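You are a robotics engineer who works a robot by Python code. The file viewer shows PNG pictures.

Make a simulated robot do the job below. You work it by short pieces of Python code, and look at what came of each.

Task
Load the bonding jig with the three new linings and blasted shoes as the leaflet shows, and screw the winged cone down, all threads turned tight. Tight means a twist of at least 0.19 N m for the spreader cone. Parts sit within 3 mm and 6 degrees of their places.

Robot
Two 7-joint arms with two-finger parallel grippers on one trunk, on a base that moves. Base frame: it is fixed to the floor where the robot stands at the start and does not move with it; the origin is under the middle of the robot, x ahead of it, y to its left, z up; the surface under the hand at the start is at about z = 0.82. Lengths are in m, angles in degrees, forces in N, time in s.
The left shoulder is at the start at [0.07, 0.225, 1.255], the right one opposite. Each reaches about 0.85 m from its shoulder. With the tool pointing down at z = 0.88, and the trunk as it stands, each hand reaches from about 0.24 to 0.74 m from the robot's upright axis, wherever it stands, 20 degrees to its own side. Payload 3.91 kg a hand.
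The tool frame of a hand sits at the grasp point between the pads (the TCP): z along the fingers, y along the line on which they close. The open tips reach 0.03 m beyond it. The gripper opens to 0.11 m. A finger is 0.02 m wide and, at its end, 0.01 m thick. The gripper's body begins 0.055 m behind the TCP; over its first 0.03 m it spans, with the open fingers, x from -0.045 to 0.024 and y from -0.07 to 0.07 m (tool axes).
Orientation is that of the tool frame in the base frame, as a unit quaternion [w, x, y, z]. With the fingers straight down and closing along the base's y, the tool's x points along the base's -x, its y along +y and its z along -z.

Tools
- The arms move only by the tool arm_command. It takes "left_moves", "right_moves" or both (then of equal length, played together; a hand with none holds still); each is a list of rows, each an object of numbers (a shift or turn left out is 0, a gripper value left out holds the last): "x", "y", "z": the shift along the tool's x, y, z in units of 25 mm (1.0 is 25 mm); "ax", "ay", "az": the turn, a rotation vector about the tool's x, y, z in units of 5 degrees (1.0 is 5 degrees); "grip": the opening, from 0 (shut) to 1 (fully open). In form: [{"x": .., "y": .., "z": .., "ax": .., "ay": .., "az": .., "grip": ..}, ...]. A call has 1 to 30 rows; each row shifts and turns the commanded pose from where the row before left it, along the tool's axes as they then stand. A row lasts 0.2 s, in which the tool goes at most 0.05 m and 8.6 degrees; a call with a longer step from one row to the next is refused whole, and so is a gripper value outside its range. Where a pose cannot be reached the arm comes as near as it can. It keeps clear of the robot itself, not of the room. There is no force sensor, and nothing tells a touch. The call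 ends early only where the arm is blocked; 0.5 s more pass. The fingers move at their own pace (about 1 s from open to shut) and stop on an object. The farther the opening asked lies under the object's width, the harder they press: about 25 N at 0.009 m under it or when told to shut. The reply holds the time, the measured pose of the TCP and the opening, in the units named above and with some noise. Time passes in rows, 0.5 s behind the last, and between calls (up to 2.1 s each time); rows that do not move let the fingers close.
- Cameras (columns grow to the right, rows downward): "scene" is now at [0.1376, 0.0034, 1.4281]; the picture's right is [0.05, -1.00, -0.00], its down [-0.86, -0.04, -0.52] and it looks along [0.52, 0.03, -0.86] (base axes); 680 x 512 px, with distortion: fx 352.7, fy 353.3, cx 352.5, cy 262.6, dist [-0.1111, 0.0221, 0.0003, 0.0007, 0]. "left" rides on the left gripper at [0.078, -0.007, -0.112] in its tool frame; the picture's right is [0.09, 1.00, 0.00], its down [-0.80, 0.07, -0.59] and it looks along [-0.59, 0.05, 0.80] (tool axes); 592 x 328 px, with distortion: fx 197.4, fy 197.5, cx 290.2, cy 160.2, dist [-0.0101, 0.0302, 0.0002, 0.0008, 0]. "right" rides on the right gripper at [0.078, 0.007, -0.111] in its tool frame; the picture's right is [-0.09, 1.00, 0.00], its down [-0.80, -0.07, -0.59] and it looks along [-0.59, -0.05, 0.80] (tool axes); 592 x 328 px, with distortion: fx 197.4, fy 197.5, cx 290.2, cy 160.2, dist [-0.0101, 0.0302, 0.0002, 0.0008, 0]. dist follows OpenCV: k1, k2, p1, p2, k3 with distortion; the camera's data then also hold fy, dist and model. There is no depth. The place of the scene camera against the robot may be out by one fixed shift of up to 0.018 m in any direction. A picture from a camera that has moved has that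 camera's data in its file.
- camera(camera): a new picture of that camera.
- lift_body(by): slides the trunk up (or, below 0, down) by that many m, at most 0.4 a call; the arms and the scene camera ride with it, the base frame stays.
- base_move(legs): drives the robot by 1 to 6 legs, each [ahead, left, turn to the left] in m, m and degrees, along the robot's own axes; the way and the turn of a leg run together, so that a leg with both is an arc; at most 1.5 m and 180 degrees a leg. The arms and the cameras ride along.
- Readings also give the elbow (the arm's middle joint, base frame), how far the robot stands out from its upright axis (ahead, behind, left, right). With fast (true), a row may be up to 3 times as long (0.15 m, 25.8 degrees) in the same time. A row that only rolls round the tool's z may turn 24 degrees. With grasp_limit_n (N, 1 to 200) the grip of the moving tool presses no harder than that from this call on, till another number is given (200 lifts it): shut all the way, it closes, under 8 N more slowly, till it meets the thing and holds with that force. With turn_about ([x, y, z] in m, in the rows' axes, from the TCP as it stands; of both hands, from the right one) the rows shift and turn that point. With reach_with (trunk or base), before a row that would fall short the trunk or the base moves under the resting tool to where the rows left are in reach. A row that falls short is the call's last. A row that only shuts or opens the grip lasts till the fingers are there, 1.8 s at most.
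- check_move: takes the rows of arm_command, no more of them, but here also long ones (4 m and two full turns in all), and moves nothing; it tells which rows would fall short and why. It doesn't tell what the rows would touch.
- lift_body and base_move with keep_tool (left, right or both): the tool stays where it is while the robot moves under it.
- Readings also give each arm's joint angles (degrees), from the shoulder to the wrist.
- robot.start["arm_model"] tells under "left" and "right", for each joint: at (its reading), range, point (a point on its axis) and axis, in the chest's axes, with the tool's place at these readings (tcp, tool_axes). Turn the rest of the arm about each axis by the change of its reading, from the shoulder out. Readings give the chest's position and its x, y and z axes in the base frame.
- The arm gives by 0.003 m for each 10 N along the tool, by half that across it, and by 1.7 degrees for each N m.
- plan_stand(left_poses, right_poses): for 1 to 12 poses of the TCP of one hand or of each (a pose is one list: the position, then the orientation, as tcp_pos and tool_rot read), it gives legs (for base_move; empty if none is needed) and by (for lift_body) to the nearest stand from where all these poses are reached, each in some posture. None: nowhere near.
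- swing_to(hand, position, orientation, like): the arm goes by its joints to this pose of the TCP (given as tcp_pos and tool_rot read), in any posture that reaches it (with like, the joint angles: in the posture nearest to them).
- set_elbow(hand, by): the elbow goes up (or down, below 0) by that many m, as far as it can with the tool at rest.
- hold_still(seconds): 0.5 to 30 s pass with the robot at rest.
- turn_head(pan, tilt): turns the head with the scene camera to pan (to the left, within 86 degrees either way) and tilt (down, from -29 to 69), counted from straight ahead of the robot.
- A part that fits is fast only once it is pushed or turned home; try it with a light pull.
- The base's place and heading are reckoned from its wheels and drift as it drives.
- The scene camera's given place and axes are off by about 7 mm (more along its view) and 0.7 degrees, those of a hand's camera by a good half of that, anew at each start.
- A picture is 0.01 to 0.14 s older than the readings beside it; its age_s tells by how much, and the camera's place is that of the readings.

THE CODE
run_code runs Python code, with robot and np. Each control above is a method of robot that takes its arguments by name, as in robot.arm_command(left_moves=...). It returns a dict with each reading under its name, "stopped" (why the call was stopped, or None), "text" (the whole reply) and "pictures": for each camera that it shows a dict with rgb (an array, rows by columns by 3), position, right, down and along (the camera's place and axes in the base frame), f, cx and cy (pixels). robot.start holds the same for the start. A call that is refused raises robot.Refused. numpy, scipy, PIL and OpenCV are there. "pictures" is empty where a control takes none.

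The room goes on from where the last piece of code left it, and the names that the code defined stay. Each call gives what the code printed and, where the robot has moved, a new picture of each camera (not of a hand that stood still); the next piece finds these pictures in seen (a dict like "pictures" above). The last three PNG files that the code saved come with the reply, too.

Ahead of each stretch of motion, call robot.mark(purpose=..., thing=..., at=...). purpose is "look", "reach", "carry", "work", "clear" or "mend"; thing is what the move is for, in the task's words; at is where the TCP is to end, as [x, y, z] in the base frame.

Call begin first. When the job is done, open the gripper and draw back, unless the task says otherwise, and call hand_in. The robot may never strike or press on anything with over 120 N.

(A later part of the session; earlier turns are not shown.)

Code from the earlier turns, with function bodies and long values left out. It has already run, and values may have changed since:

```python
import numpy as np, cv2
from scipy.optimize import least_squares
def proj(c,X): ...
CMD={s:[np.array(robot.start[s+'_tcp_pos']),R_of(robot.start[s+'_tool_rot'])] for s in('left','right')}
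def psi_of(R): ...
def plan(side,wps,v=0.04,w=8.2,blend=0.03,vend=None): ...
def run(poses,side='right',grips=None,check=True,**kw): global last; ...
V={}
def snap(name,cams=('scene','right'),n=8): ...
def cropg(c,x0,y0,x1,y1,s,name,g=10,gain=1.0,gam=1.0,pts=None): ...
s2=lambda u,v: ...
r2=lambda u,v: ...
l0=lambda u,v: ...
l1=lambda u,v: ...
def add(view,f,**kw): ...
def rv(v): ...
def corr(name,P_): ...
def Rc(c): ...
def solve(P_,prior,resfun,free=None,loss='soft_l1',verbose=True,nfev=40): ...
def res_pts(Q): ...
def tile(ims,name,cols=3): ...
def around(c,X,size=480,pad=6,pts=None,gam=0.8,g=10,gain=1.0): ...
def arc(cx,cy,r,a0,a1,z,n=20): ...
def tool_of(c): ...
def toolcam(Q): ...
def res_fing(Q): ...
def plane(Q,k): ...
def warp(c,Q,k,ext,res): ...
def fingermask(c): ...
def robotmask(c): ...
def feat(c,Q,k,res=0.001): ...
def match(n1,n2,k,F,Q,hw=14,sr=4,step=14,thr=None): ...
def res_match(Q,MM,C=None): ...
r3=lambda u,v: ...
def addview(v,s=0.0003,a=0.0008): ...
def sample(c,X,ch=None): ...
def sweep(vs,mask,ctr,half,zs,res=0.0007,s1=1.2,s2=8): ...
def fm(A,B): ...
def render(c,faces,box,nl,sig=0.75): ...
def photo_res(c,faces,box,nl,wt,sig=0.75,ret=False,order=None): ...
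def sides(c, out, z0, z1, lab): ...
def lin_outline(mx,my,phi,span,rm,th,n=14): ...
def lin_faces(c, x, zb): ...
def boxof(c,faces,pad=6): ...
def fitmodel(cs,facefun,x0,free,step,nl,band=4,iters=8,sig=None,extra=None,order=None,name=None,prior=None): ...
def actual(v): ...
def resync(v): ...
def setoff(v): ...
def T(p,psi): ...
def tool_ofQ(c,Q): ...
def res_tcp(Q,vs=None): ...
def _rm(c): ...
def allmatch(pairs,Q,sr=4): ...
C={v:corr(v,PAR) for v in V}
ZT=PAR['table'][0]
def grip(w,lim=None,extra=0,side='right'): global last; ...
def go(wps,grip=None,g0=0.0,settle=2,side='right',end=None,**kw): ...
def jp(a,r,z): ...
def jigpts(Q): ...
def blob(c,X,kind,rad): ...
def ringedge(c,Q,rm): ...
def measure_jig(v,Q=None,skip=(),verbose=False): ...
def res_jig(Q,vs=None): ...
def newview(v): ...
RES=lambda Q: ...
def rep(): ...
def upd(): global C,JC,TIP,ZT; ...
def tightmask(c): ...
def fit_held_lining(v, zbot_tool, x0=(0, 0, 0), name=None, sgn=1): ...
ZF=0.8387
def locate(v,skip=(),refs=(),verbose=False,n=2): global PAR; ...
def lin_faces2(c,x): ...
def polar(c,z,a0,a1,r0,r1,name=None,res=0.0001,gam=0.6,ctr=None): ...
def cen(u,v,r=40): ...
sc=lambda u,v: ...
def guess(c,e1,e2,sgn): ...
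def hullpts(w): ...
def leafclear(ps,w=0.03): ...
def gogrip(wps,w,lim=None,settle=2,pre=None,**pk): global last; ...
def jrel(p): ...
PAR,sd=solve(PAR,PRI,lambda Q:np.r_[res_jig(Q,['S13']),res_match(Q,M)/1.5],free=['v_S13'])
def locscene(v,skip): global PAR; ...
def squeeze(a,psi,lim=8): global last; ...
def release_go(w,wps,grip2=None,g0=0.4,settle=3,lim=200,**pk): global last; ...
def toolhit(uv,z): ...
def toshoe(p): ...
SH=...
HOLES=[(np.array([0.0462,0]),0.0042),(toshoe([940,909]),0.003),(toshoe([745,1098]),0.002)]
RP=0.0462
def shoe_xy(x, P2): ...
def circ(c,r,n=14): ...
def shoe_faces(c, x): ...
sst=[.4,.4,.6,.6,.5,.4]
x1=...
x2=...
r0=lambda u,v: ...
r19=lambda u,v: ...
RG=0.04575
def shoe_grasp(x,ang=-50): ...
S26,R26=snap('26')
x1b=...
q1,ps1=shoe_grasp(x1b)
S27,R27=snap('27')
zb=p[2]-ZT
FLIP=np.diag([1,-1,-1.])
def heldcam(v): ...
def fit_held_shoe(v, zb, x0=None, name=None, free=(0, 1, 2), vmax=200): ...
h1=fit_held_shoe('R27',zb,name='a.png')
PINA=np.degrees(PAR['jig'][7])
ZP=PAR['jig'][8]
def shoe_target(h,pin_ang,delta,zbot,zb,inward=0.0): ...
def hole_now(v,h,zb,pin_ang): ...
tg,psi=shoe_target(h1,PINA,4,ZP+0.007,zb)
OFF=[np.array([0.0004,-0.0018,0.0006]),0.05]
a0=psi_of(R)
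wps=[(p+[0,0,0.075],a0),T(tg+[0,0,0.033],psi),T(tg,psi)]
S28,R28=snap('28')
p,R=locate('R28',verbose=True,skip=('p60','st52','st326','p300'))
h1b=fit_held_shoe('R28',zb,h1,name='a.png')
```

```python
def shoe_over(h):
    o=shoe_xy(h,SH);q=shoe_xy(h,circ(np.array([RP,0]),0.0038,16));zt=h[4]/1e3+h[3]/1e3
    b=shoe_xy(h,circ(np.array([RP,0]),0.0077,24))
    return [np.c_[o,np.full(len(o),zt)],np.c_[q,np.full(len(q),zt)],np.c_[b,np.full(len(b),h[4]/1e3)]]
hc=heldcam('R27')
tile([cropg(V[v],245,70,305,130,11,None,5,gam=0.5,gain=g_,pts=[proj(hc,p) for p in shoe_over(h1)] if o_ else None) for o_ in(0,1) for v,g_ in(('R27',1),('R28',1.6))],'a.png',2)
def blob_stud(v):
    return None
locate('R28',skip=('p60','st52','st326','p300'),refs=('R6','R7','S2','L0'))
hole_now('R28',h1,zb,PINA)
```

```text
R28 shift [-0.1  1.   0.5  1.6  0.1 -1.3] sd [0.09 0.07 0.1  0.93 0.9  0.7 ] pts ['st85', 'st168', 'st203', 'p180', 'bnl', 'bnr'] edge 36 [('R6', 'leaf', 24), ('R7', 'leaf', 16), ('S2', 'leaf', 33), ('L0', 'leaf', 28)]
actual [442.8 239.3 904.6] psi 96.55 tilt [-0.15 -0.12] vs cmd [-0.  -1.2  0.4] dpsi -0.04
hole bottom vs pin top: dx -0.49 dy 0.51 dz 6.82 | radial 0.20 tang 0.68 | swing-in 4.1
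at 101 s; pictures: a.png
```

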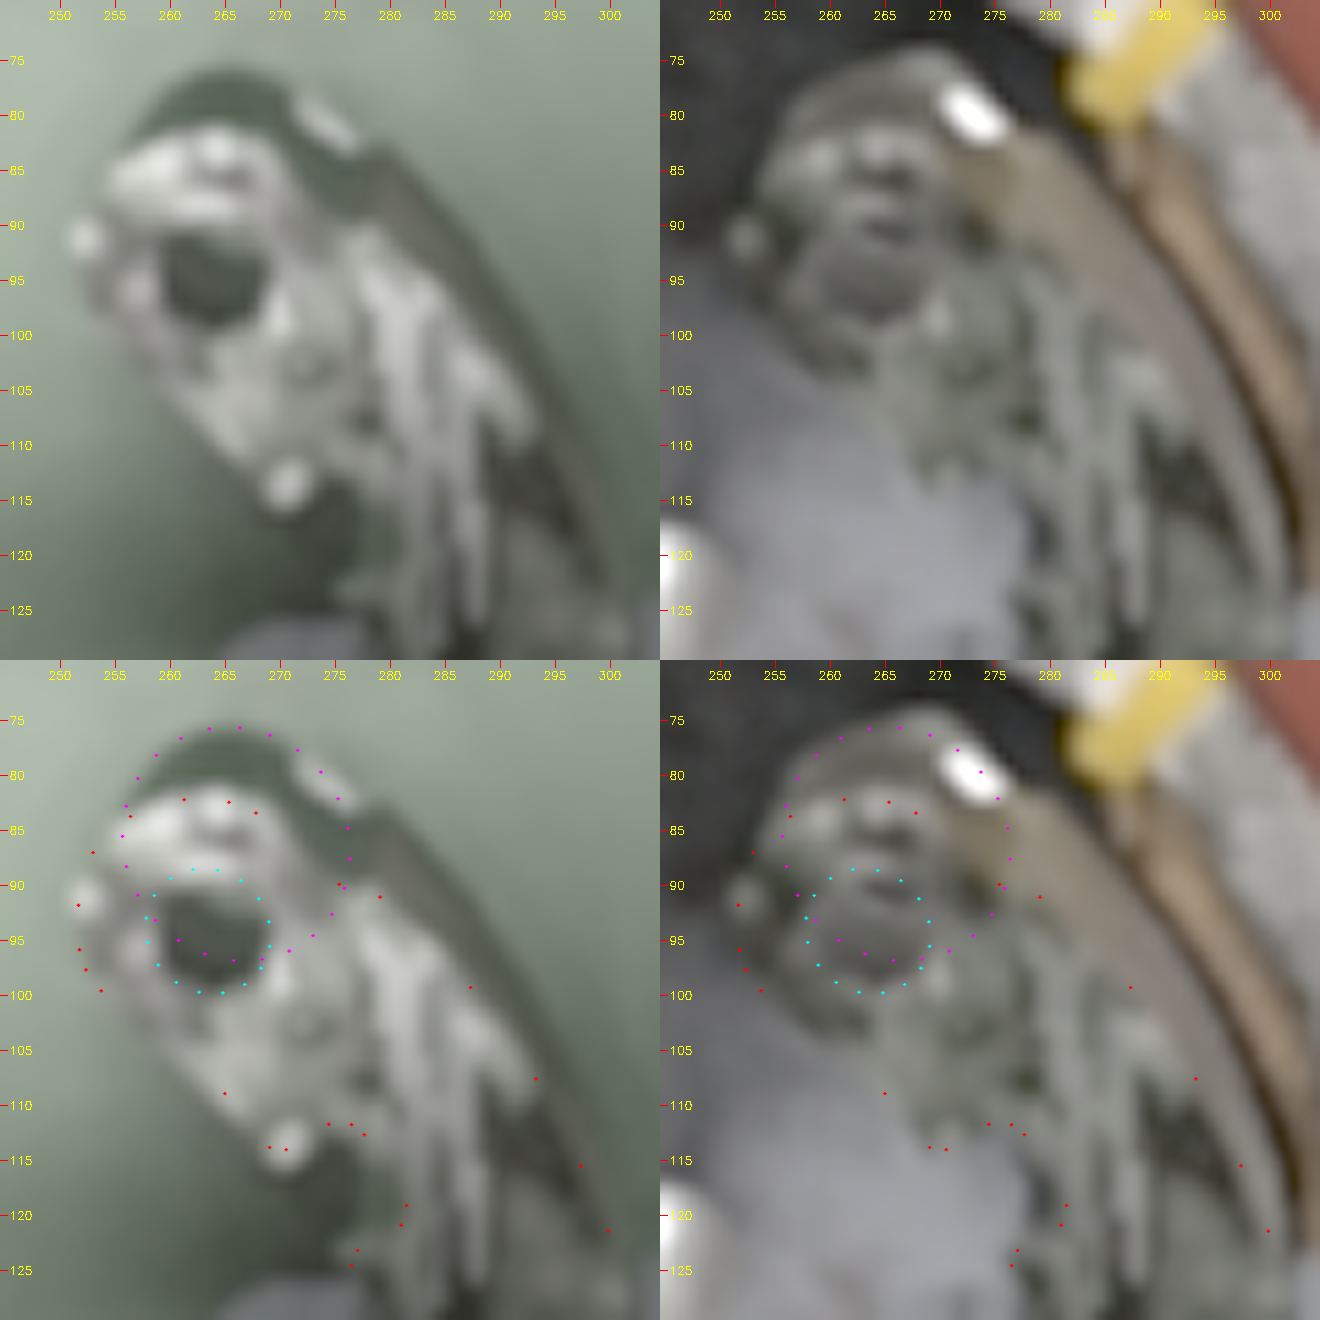

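```python
def rel(d,dpsi=0.0,**kw):
    p,R=CMD['right'];return go([(p+np.array(d)/1e3,psi_of(R)+dpsi)],**kw)
r=rel([0.5,-0.5,-6.0],v=0.003,settle=3)
S29,R29=snap('29');p,R=locate('R29',skip=('p60','st52','st326','p300'),refs=('R28','R6','S2'))
d=hole_now('R29',h1,zb,PINA)
```

```text
t 102.7 stopped None p [444.8 237.8 899.3] psi 96.5 zaxis [-0.0028 -0.0002] w 17.7 err [ 1.5 -2.2  1.1] q [94.3, 6.3, -112.6, 96.5, -67.4, 1.8, -77.4] chest [0.0788, 0.0831, 1.2574]
R29 shift [ 0.4  0.2  0.8  0.9 -0.2 -1.1] sd [0.08 0.07 0.09 0.87 0.89 0.71] pts ['st85', 'st168', 'st203', 'p180', 'bnl'] edge 35 [('R28', 'leaf', 30), ('R6', 'leaf', 24), ('S2', 'leaf', 33)]
actual [443.9 238.6 898.4] psi 96.57 tilt [-0.18 -0.04] vs cmd [ 0.6 -1.4  0.2] dpsi -0.02
hole bottom vs pin top: dx 0.62 dy -0.07 dz 0.66 | radial 0.25 tang -0.58 | swing-in 4.1
at 103 s; pictures: scene, right
```

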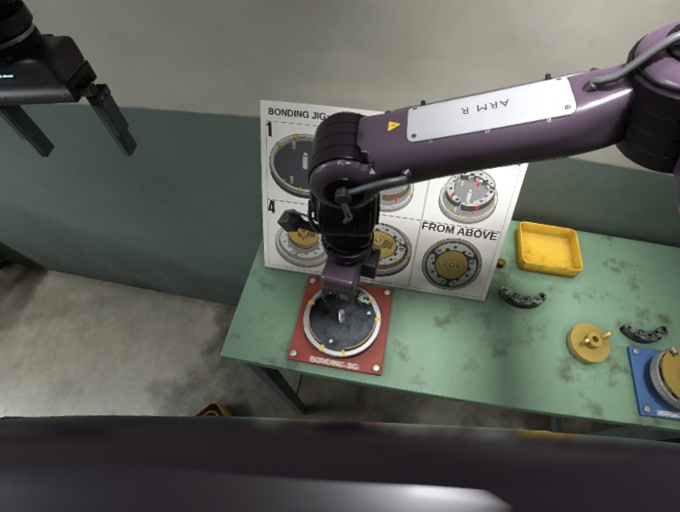

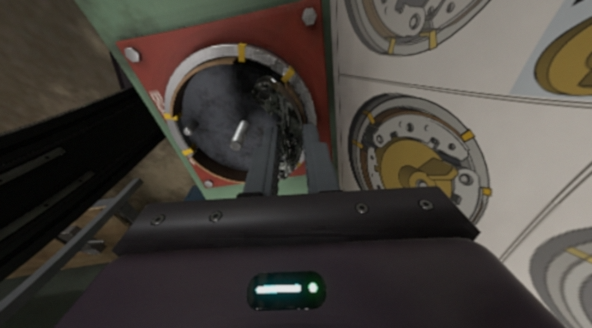

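```python
p,R=CMD['right']
r=go([(p+np.array([-0.6,-0.1,-0.5])/1e3,psi_of(R)),(p+np.array([-0.6,-0.1,-5.5])/1e3,psi_of(R))],v=0.002,blend=0.0003,settle=2)
S30,R30=snap('30');p,R=locate('R30',skip=('p60','st52','st326','p300'),refs=('R29','R6','S2'))
d=hole_now('R30',h1,zb,PINA)
tile([cropg(V[v],245,65,315,135,9,None,5,gam=0.5,gain=1.6,pts=[proj(hc,p) for p in shoe_over(h1)]) for v in('R29','R30')],'a.png',2)
```

```text
t 104.0 stopped None p [442.8 238.3 894. ] psi 96.5 zaxis [-0.0028 -0.0002] w 17.7 err [ 0.1 -1.6  1.3] q [93.8, 6.1, -113.0, 96.1, -67.1, 1.3, -77.4] chest [0.0789, 0.083, 1.2574]
R30 shift [ 2.1  1.5 -0.6  1.7 -0.7 -1.6] sd [0.09 0.07 0.1  0.93 0.89 0.71] pts ['st85', 'st168', 'st203', 'p180', 'bnl', 'bnr'] edge 32 [('R29', 'leaf', 26), ('R6', 'leaf', 20), ('S2', 'leaf', 29)]
actual [443.4 238.8 893.6] psi 96.55 tilt [-0.18 -0.15] vs cmd [ 0.6 -1.1  0.9] dpsi -0.04
hole bottom vs pin top: dx 0.07 dy 0.02 dz -4.20 | radial 0.05 tang -0.05 | swing-in 4.1
at 104 s; pictures: scene, right, a.png
```

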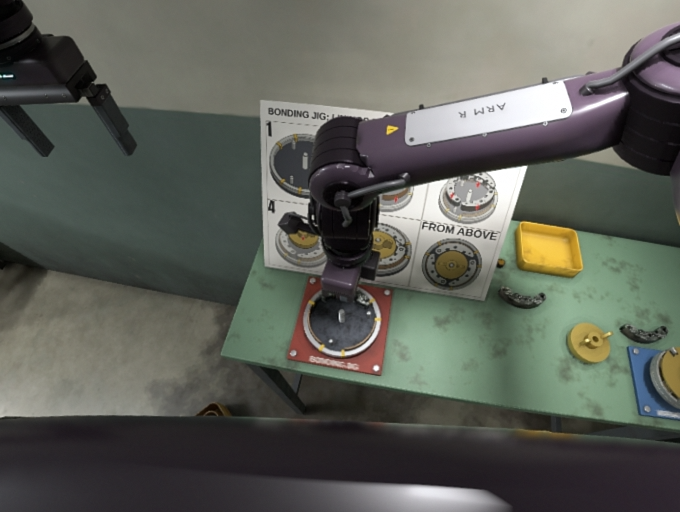

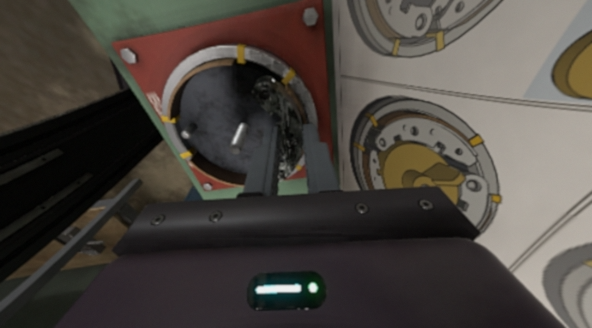

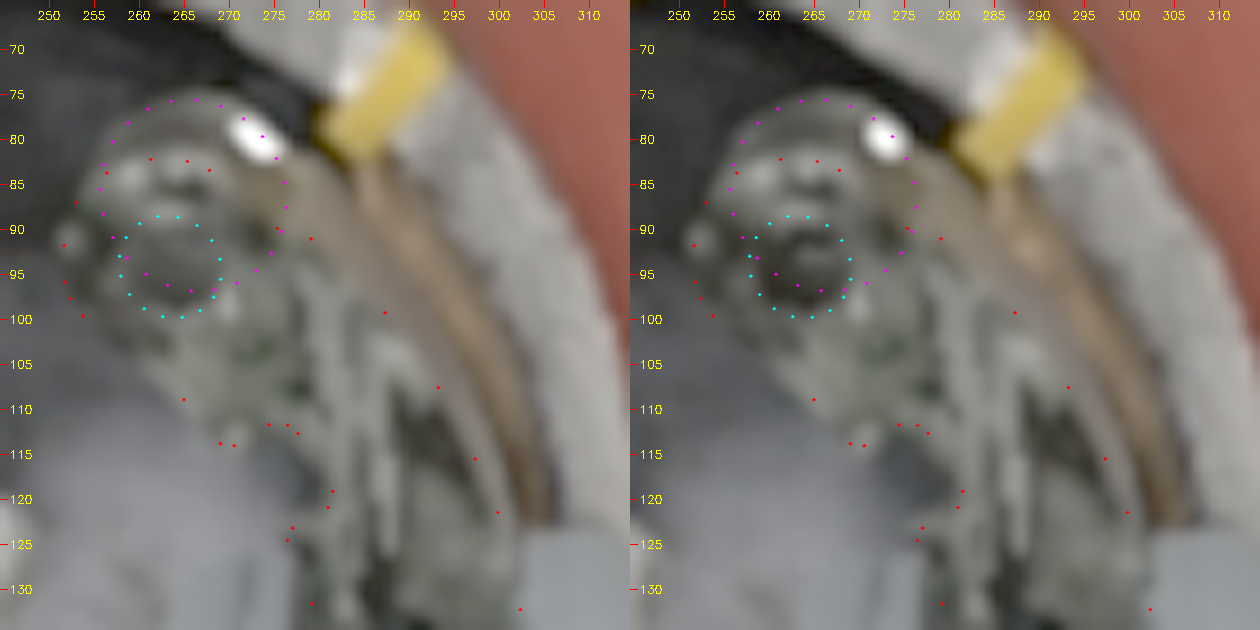

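```python
setoff('R30');OFF[0][2]=0.0006
zb_rel=0.8859-zb
wps=[T(*shoe_target(h1,PINA,4,zb_rel+0.001,zb)),T(*shoe_target(h1,PINA,2,zb_rel,zb)),T(*shoe_target(h1,PINA,-0.2,zb_rel,zb))]
r=go(wps,v=0.0025,w=1.5,blend=0.001,settle=2)
S31,R31=snap('31');p,R=locate('R31',skip=('p60','st52','st326','p300','st292'),refs=('R30','R7','S2'))
d=hole_now('R31',h1,zb,PINA)
tile([cropg(V[v],245,65,315,135,9,None,5,gam=0.5,gain=1.6,pts=[proj(hc,p) for p in shoe_over(h1)]) for v in('R30','R31')],'a.png',2)
```

```text
actual [443.4 238.8 893.6] psi 96.55 tilt [-0.18 -0.15] vs cmd [ 0.6 -1.1  0.9] dpsi -0.04
t 105.9 stopped None p [444.2 239.  886.1] psi 100.9 zaxis [ 0.0044 -0.001 ] w 17.7 err [-0.8 -2.3  0.8] q [93.7, 5.4, -114.2, 95.4, -66.0, 1.0, -81.8] chest [0.0787, 0.0831, 1.2574]
R31 shift [ 0.7  1.2  0.2  1.2 -0.2 -2. ] sd [0.08 0.06 0.1  0.93 0.91 0.72] pts ['st85', 'st168', 'st203', 'p180', 'bnl'] edge 29 [('R30', 'leaf', 19), ('R7', 'leaf', 12), ('S2', 'leaf', 24)]
actual [445.  239.7 887.1] psi 100.93 tilt [ 0.28 -0.07] vs cmd [-0.  -1.7  1.8] dpsi 0.04
hole bottom vs pin top: dx -0.49 dy -0.63 dz -10.85 | radial -0.79 tang 0.11 | swing-in -0.3
at 106 s; pictures: scene, right, a.png
```

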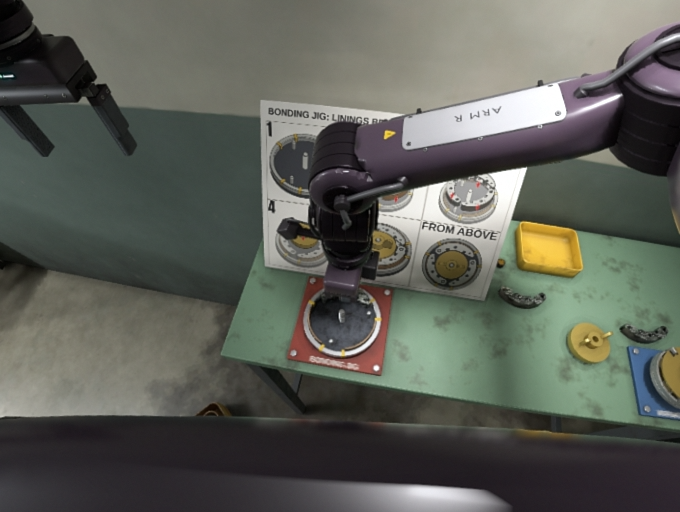

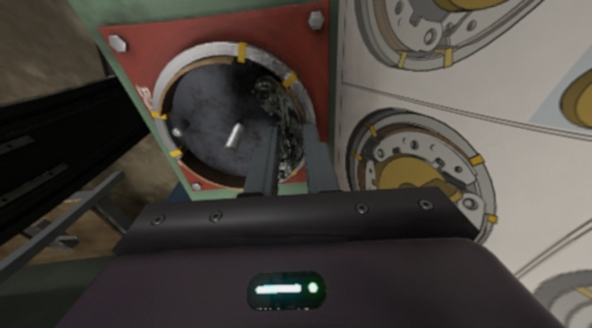

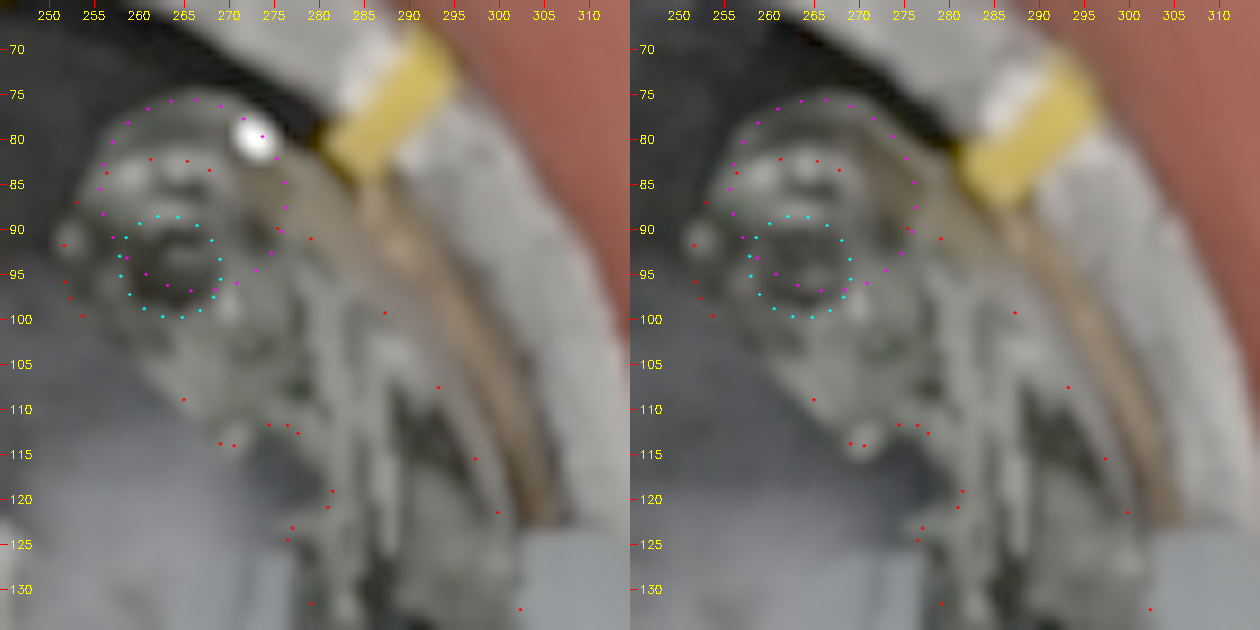

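```python
robot.mark(purpose='clear',thing='first shoe',at=[0.445,0.24,0.886])
r=grip(0.030)
S32,R32=snap('32');p,R=locate('R32',skip=('p60','st52','st326','p300','st292'),refs=('R30','R7','S2'))
pin=jp(PINA,RP,0)*1e3
xs=[pin[0],pin[1],PINA,18,ZF*1e3,7.6]
def shoe_w(x,zb_=None):
    o=shoe_xy(x,SH);zt=(x[4]+x[3])/1e3;out=[np.c_[o,np.full(len(o),zt)]]
    for h,r_ in HOLES:
        q=shoe_xy(x,circ(h,r_*.9,12));out.append(np.c_[q,np.full(len(q),zt)])
    return [out[0],np.concatenate(out[1:])]
tile([cropg(V['R31'],240,60,330,190,7,None,10,gam=0.5,gain=1.5),cropg(V['R32'],240,60,330,190,7,None,10,gam=0.5,gain=1.5,pts=[proj(C['R32'],p) for p in shoe_w(xs)])],'a.png',2)
```

```text
t 106.7 stopped None p [445.4 238.4 885. ] psi 100.9 zaxis [ 0.0031 -0.0025] w 29.3 err [ 0.4 -2.9 -0.3] q [93.5, 5.3, -114.3, 95.1, -65.9, 1.0, -82.0] chest [0.0791, 0.0832, 1.2574]
R32 shift [ 1.5  0.7  0.4  1.2 -0.6 -0.5] sd [0.08 0.06 0.1  0.94 0.91 0.71] pts ['st85', 'st168', 'st203', 'p180', 'bnl'] edge 35 [('R30', 'leaf', 17), ('R7', 'leaf', 10), ('S2', 'leaf', 19)]
actual [445.4 239.5 884.8] psi 100.86 tilt [ 0.16 -0.21] vs cmd [ 0.4 -1.8 -0.5] dpsi -0.03
at 107 s; pictures: scene, right, a.png
```

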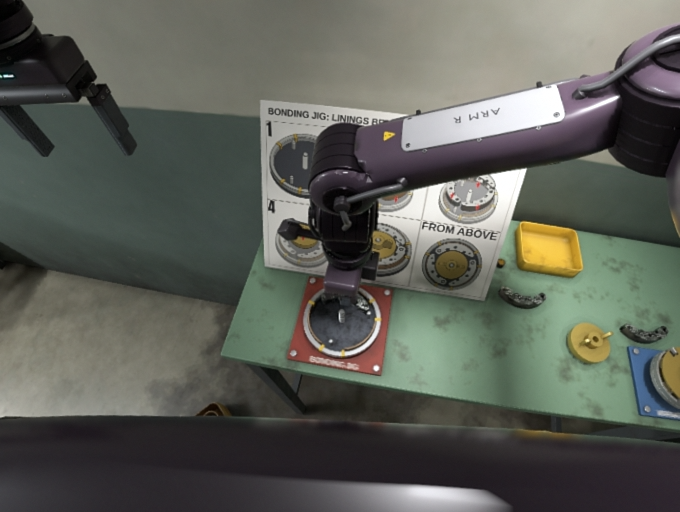

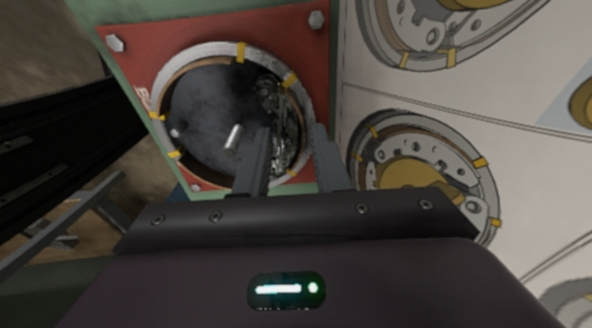

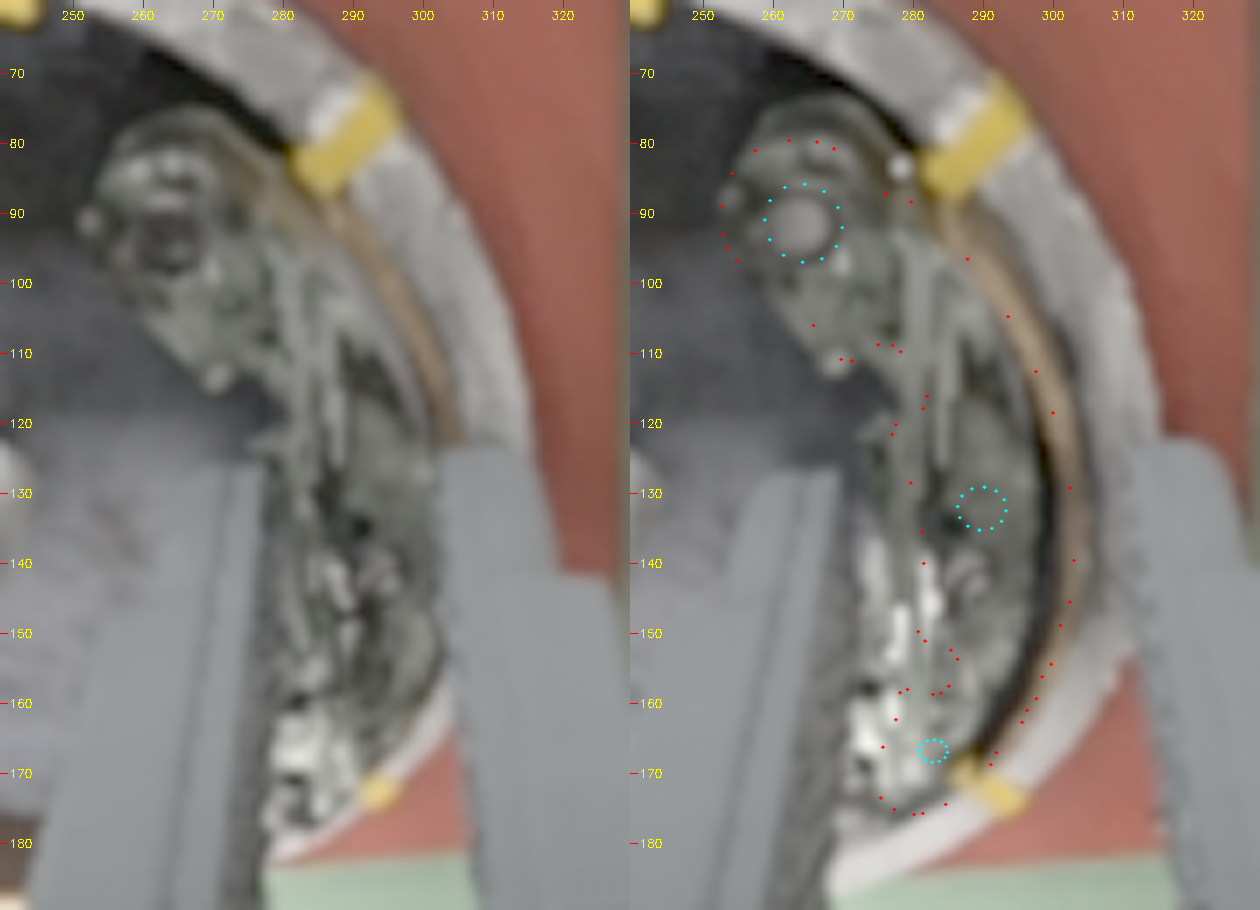

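```python
locscene('S32',('st52','st85','st326','p60','p300','bfl','bfr','stud'))
def texfit(vref,href,zb_,v,x0,free=(0,1,2,3,4,5),name=None):
    """align the shoe's own top texture (seen in the hand in vref) to view v; x=(px,py,th,ztop,tilt along,tilt across)"""
    g=np.arange(-0.015,0.06,0.0004);A,B=np.meshgrid(g,g-0.045,indexing='ij');P2=np.c_[A.ravel(),B.ravel()]
    from matplotlib.path import Path
    ins=Path(SH).contains_points(P2)&(np.hypot(P2[:,0]-RP,P2[:,1])>0.0045);P2=P2[ins]
    hc=heldcam(vref);Xr=np.c_[shoe_xy(href,P2),np.full(len(P2),(href[4]+href[3])/1e3)]
    uv=proj(hc,Xr).astype(int);ok=tightmask(V[vref])[uv[:,1],uv[:,0]]>0
    def X_of(x): 
        t=np.array([np.cos(np.radians(-140)),np.sin(np.radians(-140))]);n_=np.array([-t[1],t[0]]);d=P2-[RP,0]
        return np.c_[shoe_xy(x,P2),x[3]/1e3+d@t*np.radians(x[4])+d@n_*np.radians(x[5])]
    uv=proj(C[v],X_of(x0)).astype(int);ok&=tightmask(C[v])[uv[:,1],uv[:,0]]>0
    def hp(c,s):
        g_=np.log(c['rgbf'].mean(2)+8).astype(np.float32);o=dict(c);o['rgbf']=np.repeat((cv2.GaussianBlur(g_,(0,0),s)-cv2.GaussianBlur(g_,(0,0),4*s+1))[...,None],3,2);return o
    x=np.array(x0,float)
    for s in(1.5,0.6):
        a=sample(hp(hc,s),Xr)[ok,0];a=(a-a.mean())/a.std();c2=hp(C[v],s)
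        def f(y):
            x2=x.copy();x2[list(free)]=y;b=sample(c2,X_of(x2))[ok,0];return (b-b.mean())/b.std()-a
        def jac(y): return np.array([(f(y+e)-f(y-e))/0.4 for e in np.eye(len(y))*0.2]).T
        s_=least_squares(f,x[list(free)],jac=jac,loss='soft_l1',max_nfev=30);x[list(free)]=s_.x
    print('tex',np.round(x,2),'ncc %.2f'%(1-np.mean(f(s_.x)**2)/2));return x
try:
    import matplotlib
except ImportError:
    import sys,types
    class Path:
        def __init__(s,p): s.p=(np.array(p)*1e3).astype(np.float32)
        def contains_points(s,P): return np.array([cv2.pointPolygonTest(s.p,(float(a*1e3),float(b*1e3)),True)>0.5 for a,b in P])
    m_=types.ModuleType('matplotlib');mp=types.ModuleType('matplotlib.path');mp.Path=Path;sys.modules['matplotlib']=m_;sys.modules['matplotlib.path']=mp
print(pin)
t=texfit('R31',h1,zb,'R32',[pin[0],pin[1],PINA-5,ZF*1e3+18,0,0],free=(0,1,2))
t=texfit('R31',h1,zb,'R32',t,free=(0,1,2,3))
xs=[t[0],t[1],t[2],18,ZF*1e3,7.6]
tile([cropg(V['R32'],240,60,330,190,7,None,10,gam=0.5,gain=1.5,pts=[proj(C['R32'],p) for p in shoe_w(xs)]),cropg(V['S32'],310,270,390,335,10,None,10,gam=0.6,pts=[proj(C['S32'],p) for p in shoe_w(xs)])],'a.png',2)
```

```text
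S32 ['st168', 'st203', 'st292', 'p180', 'bnl', 'bnr'] [ 0.1  0.3 -0.  -0.   0.2  0.1]
[423.65224857 272.55269907   0.        ]
tex [423.69 272.29  53.   856.7    0.     0.  ] ncc 0.78
tex [423.71 272.52  52.91 857.12   0.     0.  ] ncc 0.78
at 107 s; pictures: a.png
```

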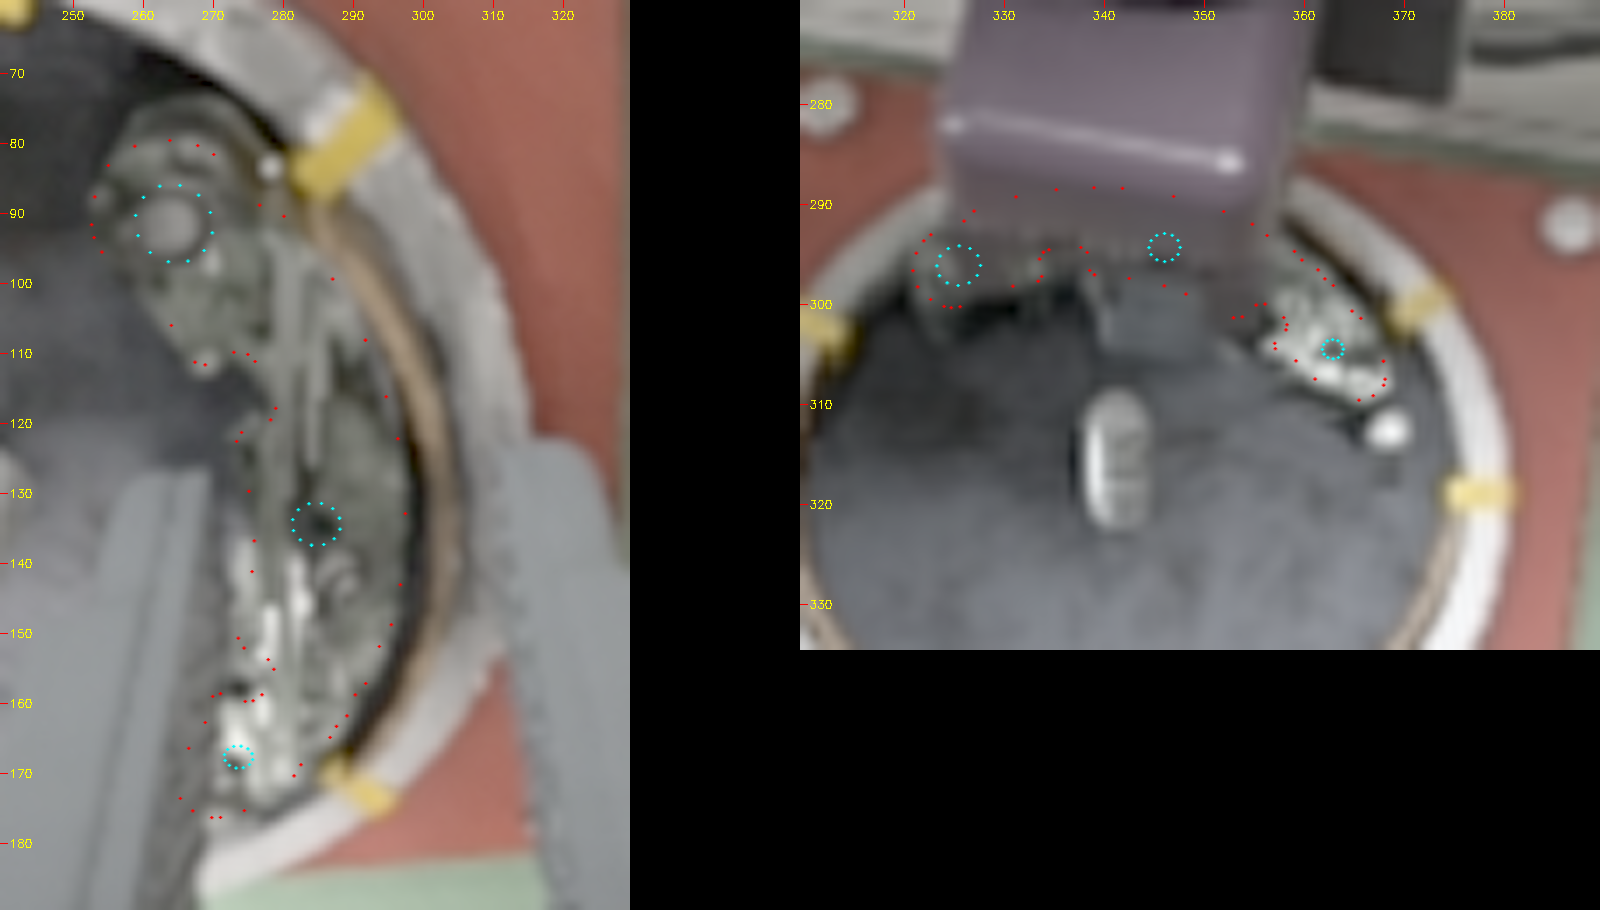

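```python
OFF=[np.array([0.0004,-0.0017,0.0]),0.0]
a=9.5
robot.mark(purpose='work',thing='first shoe',at=list(jp(a,0.0525,0.8815)))
r=go([T(jp(a,0.0465,0.8815),a+90),T(jp(a,0.0528,0.8815),a+90)],v=0.002,blend=0.001,settle=2)
S33,R33=snap('33');p,R=locate('R33',skip=('p60','st52','st326','p300','st292'),refs=('R32','R7','S2'));print(jrel(p))
t=texfit('R31',h1,zb,'R33',[pin[0],pin[1],PINA,ZF*1e3+18,0,0],free=(0,1,2))
xs=[t[0],t[1],t[2],18,ZF*1e3,7.6]
cropg(V['R33'],230,60,330,190,7,'a.png',10,gam=0.5,gain=1.5,pts=[proj(C['R33'],p) for p in shoe_w(xs)])
tile([polar(C['R33'],ZF+.0162,-45,70,.034,.066),polar(C['R33'],ZF+.018,-45,70,.034,.066)],'b.png',1)
```

```text
t 108.6 stopped None p [452.1 240.  880.6] psi 99.5 zaxis [-0.0018  0.0041] w 30.3 err [-0.2 -2.9 -0.9] q [93.0, 5.5, -114.4, 93.5, -65.4, 1.5, -82.3] chest [0.0784, 0.0823, 1.2571]
R33 shift [ 0.9  1.  -0.5  1.3 -0.8 -1. ] sd [0.07 0.06 0.11 1.01 0.91 0.71] pts ['st85', 'st168', 'st203', 'p180', 'bfl', 'bnl'] edge 35 [('R32', 'leaf', 14), ('R7', 'leaf', 7), ('S2', 'leaf', 13)]
actual [452.  241.2 882.1] psi 99.45 tilt [-0.15  0.08] vs cmd [-0.3 -1.7  0.6] dpsi -0.05
r 52.13 ang 9.62
tex [423.78 272.49  61.23 856.7    0.     0.  ] ncc 0.82
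at 109 s; pictures: scene, right, a.png, b.png
```

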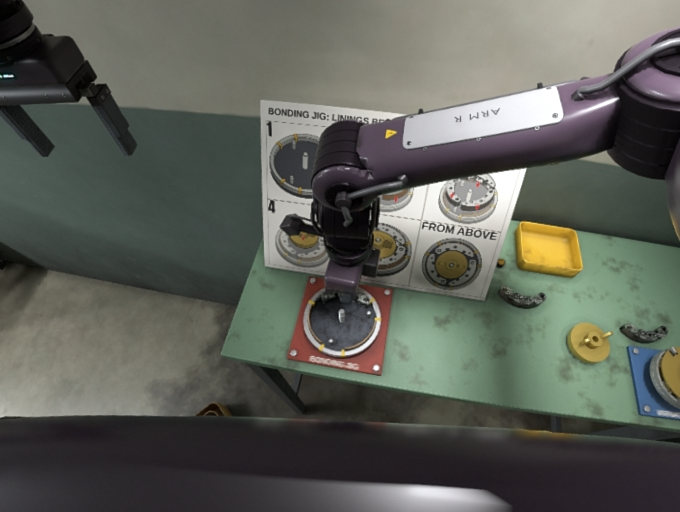

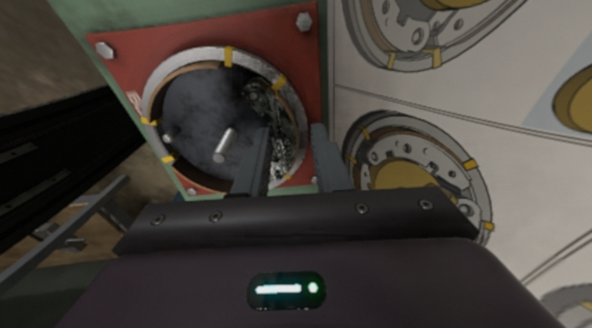

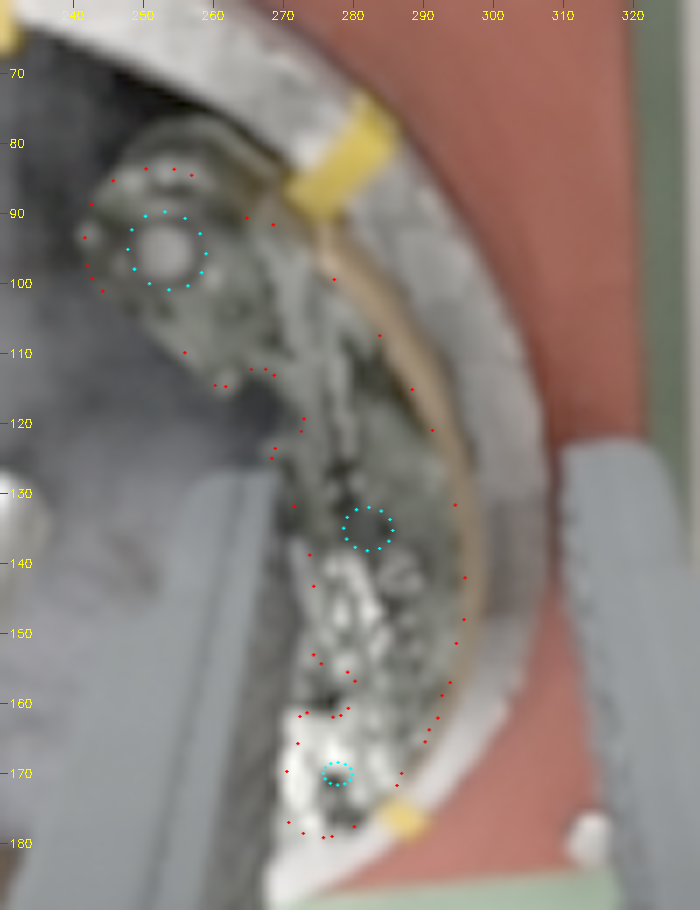

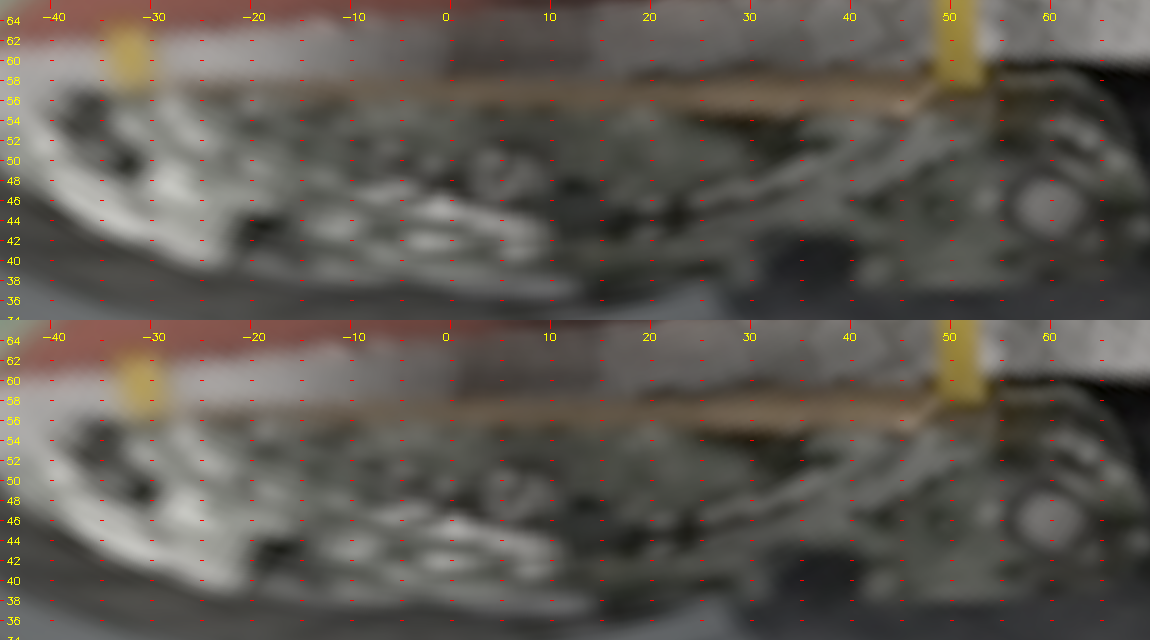

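```python
q2,ps2=shoe_grasp(x2);ps2-=360;print(q2,ps2)
OFF=[np.array([0.0003,-0.0015,0.0007]),0.0]
p,R=CMD['right'];a0=psi_of(R);u=np.array([np.cos(np.radians(9.5)),np.sin(np.radians(9.5)),0])
wps=[(p-u*0.004,a0),(p-u*0.006+[0,0,0.055],a0),([0.45,0.04,0.94],-20),T([*q2,0.935],ps2),T([*q2,0.897],ps2)]
ps=plan('right',wps,blend=0.03,v=0.04);print(leafclear(ps),len(ps))
for p_,R_ in ps[:4]: print(np.round(p_*1e3,1))
```

```text
[ 0.55941419 -0.05804837] -83.59886223669571
0.020975025317438206 25
[447.8 242.2 898.9]
[446.7 234.1 930.1]
[446.8 220.3 936.2]
[447.  206.5 937.1]
at 109 s; pictures: none, as the robot has not moved
```

```python
robot.mark(purpose='reach',thing='second shoe',at=[*q2,0.864])
ps=[(p-u*0.0035,R)]+ps;ps=ps+[ps[-1]]*3
grips=[None]*len(ps);grips[6]=0.034/0.11
r=run(ps,'right',grips)
S34,R34=snap('34');locate('R34',skip=None,refs=('R0','R3','R26','R2','R10'))
x2b=fitmodel([C['R34']],shoe_faces,np.r_[x2[:3],18,ZT*1e3,7.6],[0,1,2],sst,4,band=3,order=[2,2,2,0],name='a.png',extra=tightmask)
cropg(S34,290,270,400,370,10,'c.png',gam=0.7)
```

```text
t 115.1 stopped None p [558.5 -58.  895.8] psi -83.4 zaxis [-0.0017  0.0042] w 33.5 err [-0.6 -1.5 -0.5] q [96.2, 63.3, -116.0, 112.0, -69.7, -4.8, 60.1] chest [0.0798, 0.0799, 1.2551]
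R34 shift [ 0.6 -0.1 -0.8 -0.1 -0.2  0.6] sd [0.59 0.53 0.65 1.03 1.04 1.1 ] pts None edge 0 []
actual [557.9 -58.3 897.1] psi -83.50 tilt [-0.13  0.25] vs cmd [-1.2 -1.7  0.8] dpsi 0.10
fit [578.25 -92.33 234.35  18.   820.75   7.6 ] rms 14.5 sd [0.24 0.17 0.4 ]
at 115 s; pictures: scene, right, a.png, c.png
```

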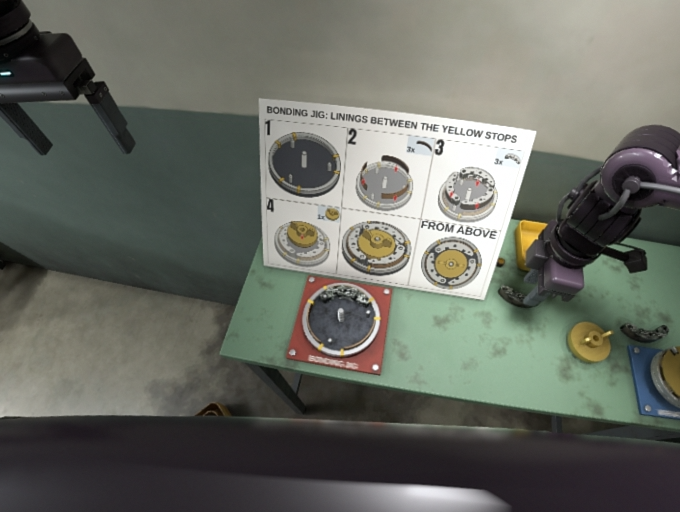

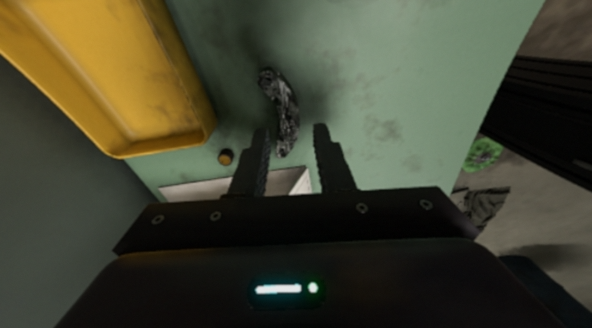

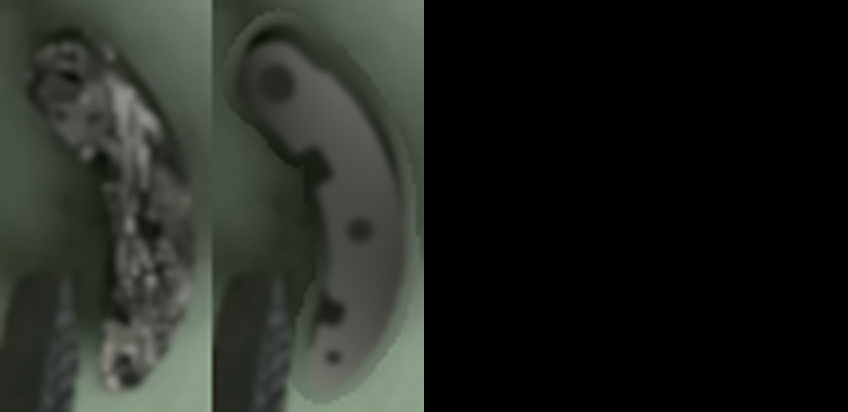

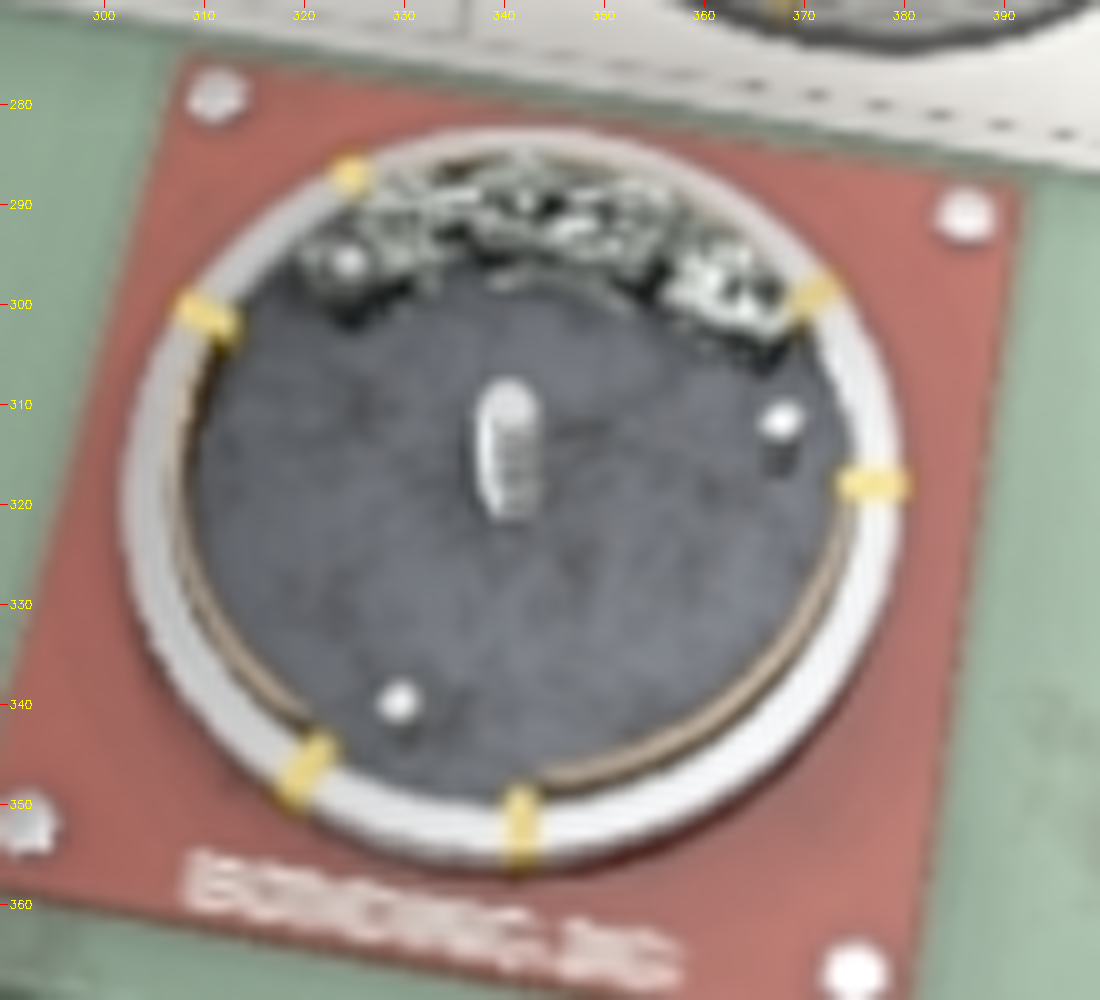

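```python
x2b[2]=235.0
q2,ps2=shoe_grasp(x2b);ps2-=360
OFF=[np.array([-0.001,-0.0016,0.0004]),0.1]
r=gogrip([T([*q2,0.8634],ps2)],0,200,pre=0.028,v=0.016,settle=3)
S35,R35=snap('35');p,R=locate('R35',skip=None,refs=('R34','R10','R0'))
zb=p[2]-ZT;print(zb)
h2=fit_held_shoe('R35',zb,name='a.png')
tile([cropg(V[v],245,70,305,130,11,None,5,gam=0.5,gain=g_,pts=[proj(hc,p) for p in shoe_over(h)]) for v,g_,h in(('R27',1,h1),('R35',1.6,h2))],'b.png',2)
```

```text
t 117.2 stopped None p [561.3 -58.5 863.3] psi -84.7 zaxis [-0.0016  0.0042] w 17.6 err [ 1.1 -1.6  0.3] q [91.5, 61.5, -117.1, 108.4, -65.0, -7.2, 59.5] chest [0.0799, 0.0799, 1.2551]
R35 shift [ 0.1 -1.7 -0.4 -0.2  0.3  0.7] sd [0.24 0.22 0.44 1.03 1.03 1.06] pts None edge 0 [('R34', 'table', 12)]
actual [560.1 -59.4 863.3] psi -84.84 tilt [-0.04  0.24] vs cmd [-0.1 -2.5  0.3] dpsi 0.26
0.04254482328172837
fit [ 34.47  16.24 -39.8   18.   -42.54   7.6 ] rms 13.2 sd [0.2  0.3  0.47]
at 117 s; pictures: scene, right, a.png, b.png
```

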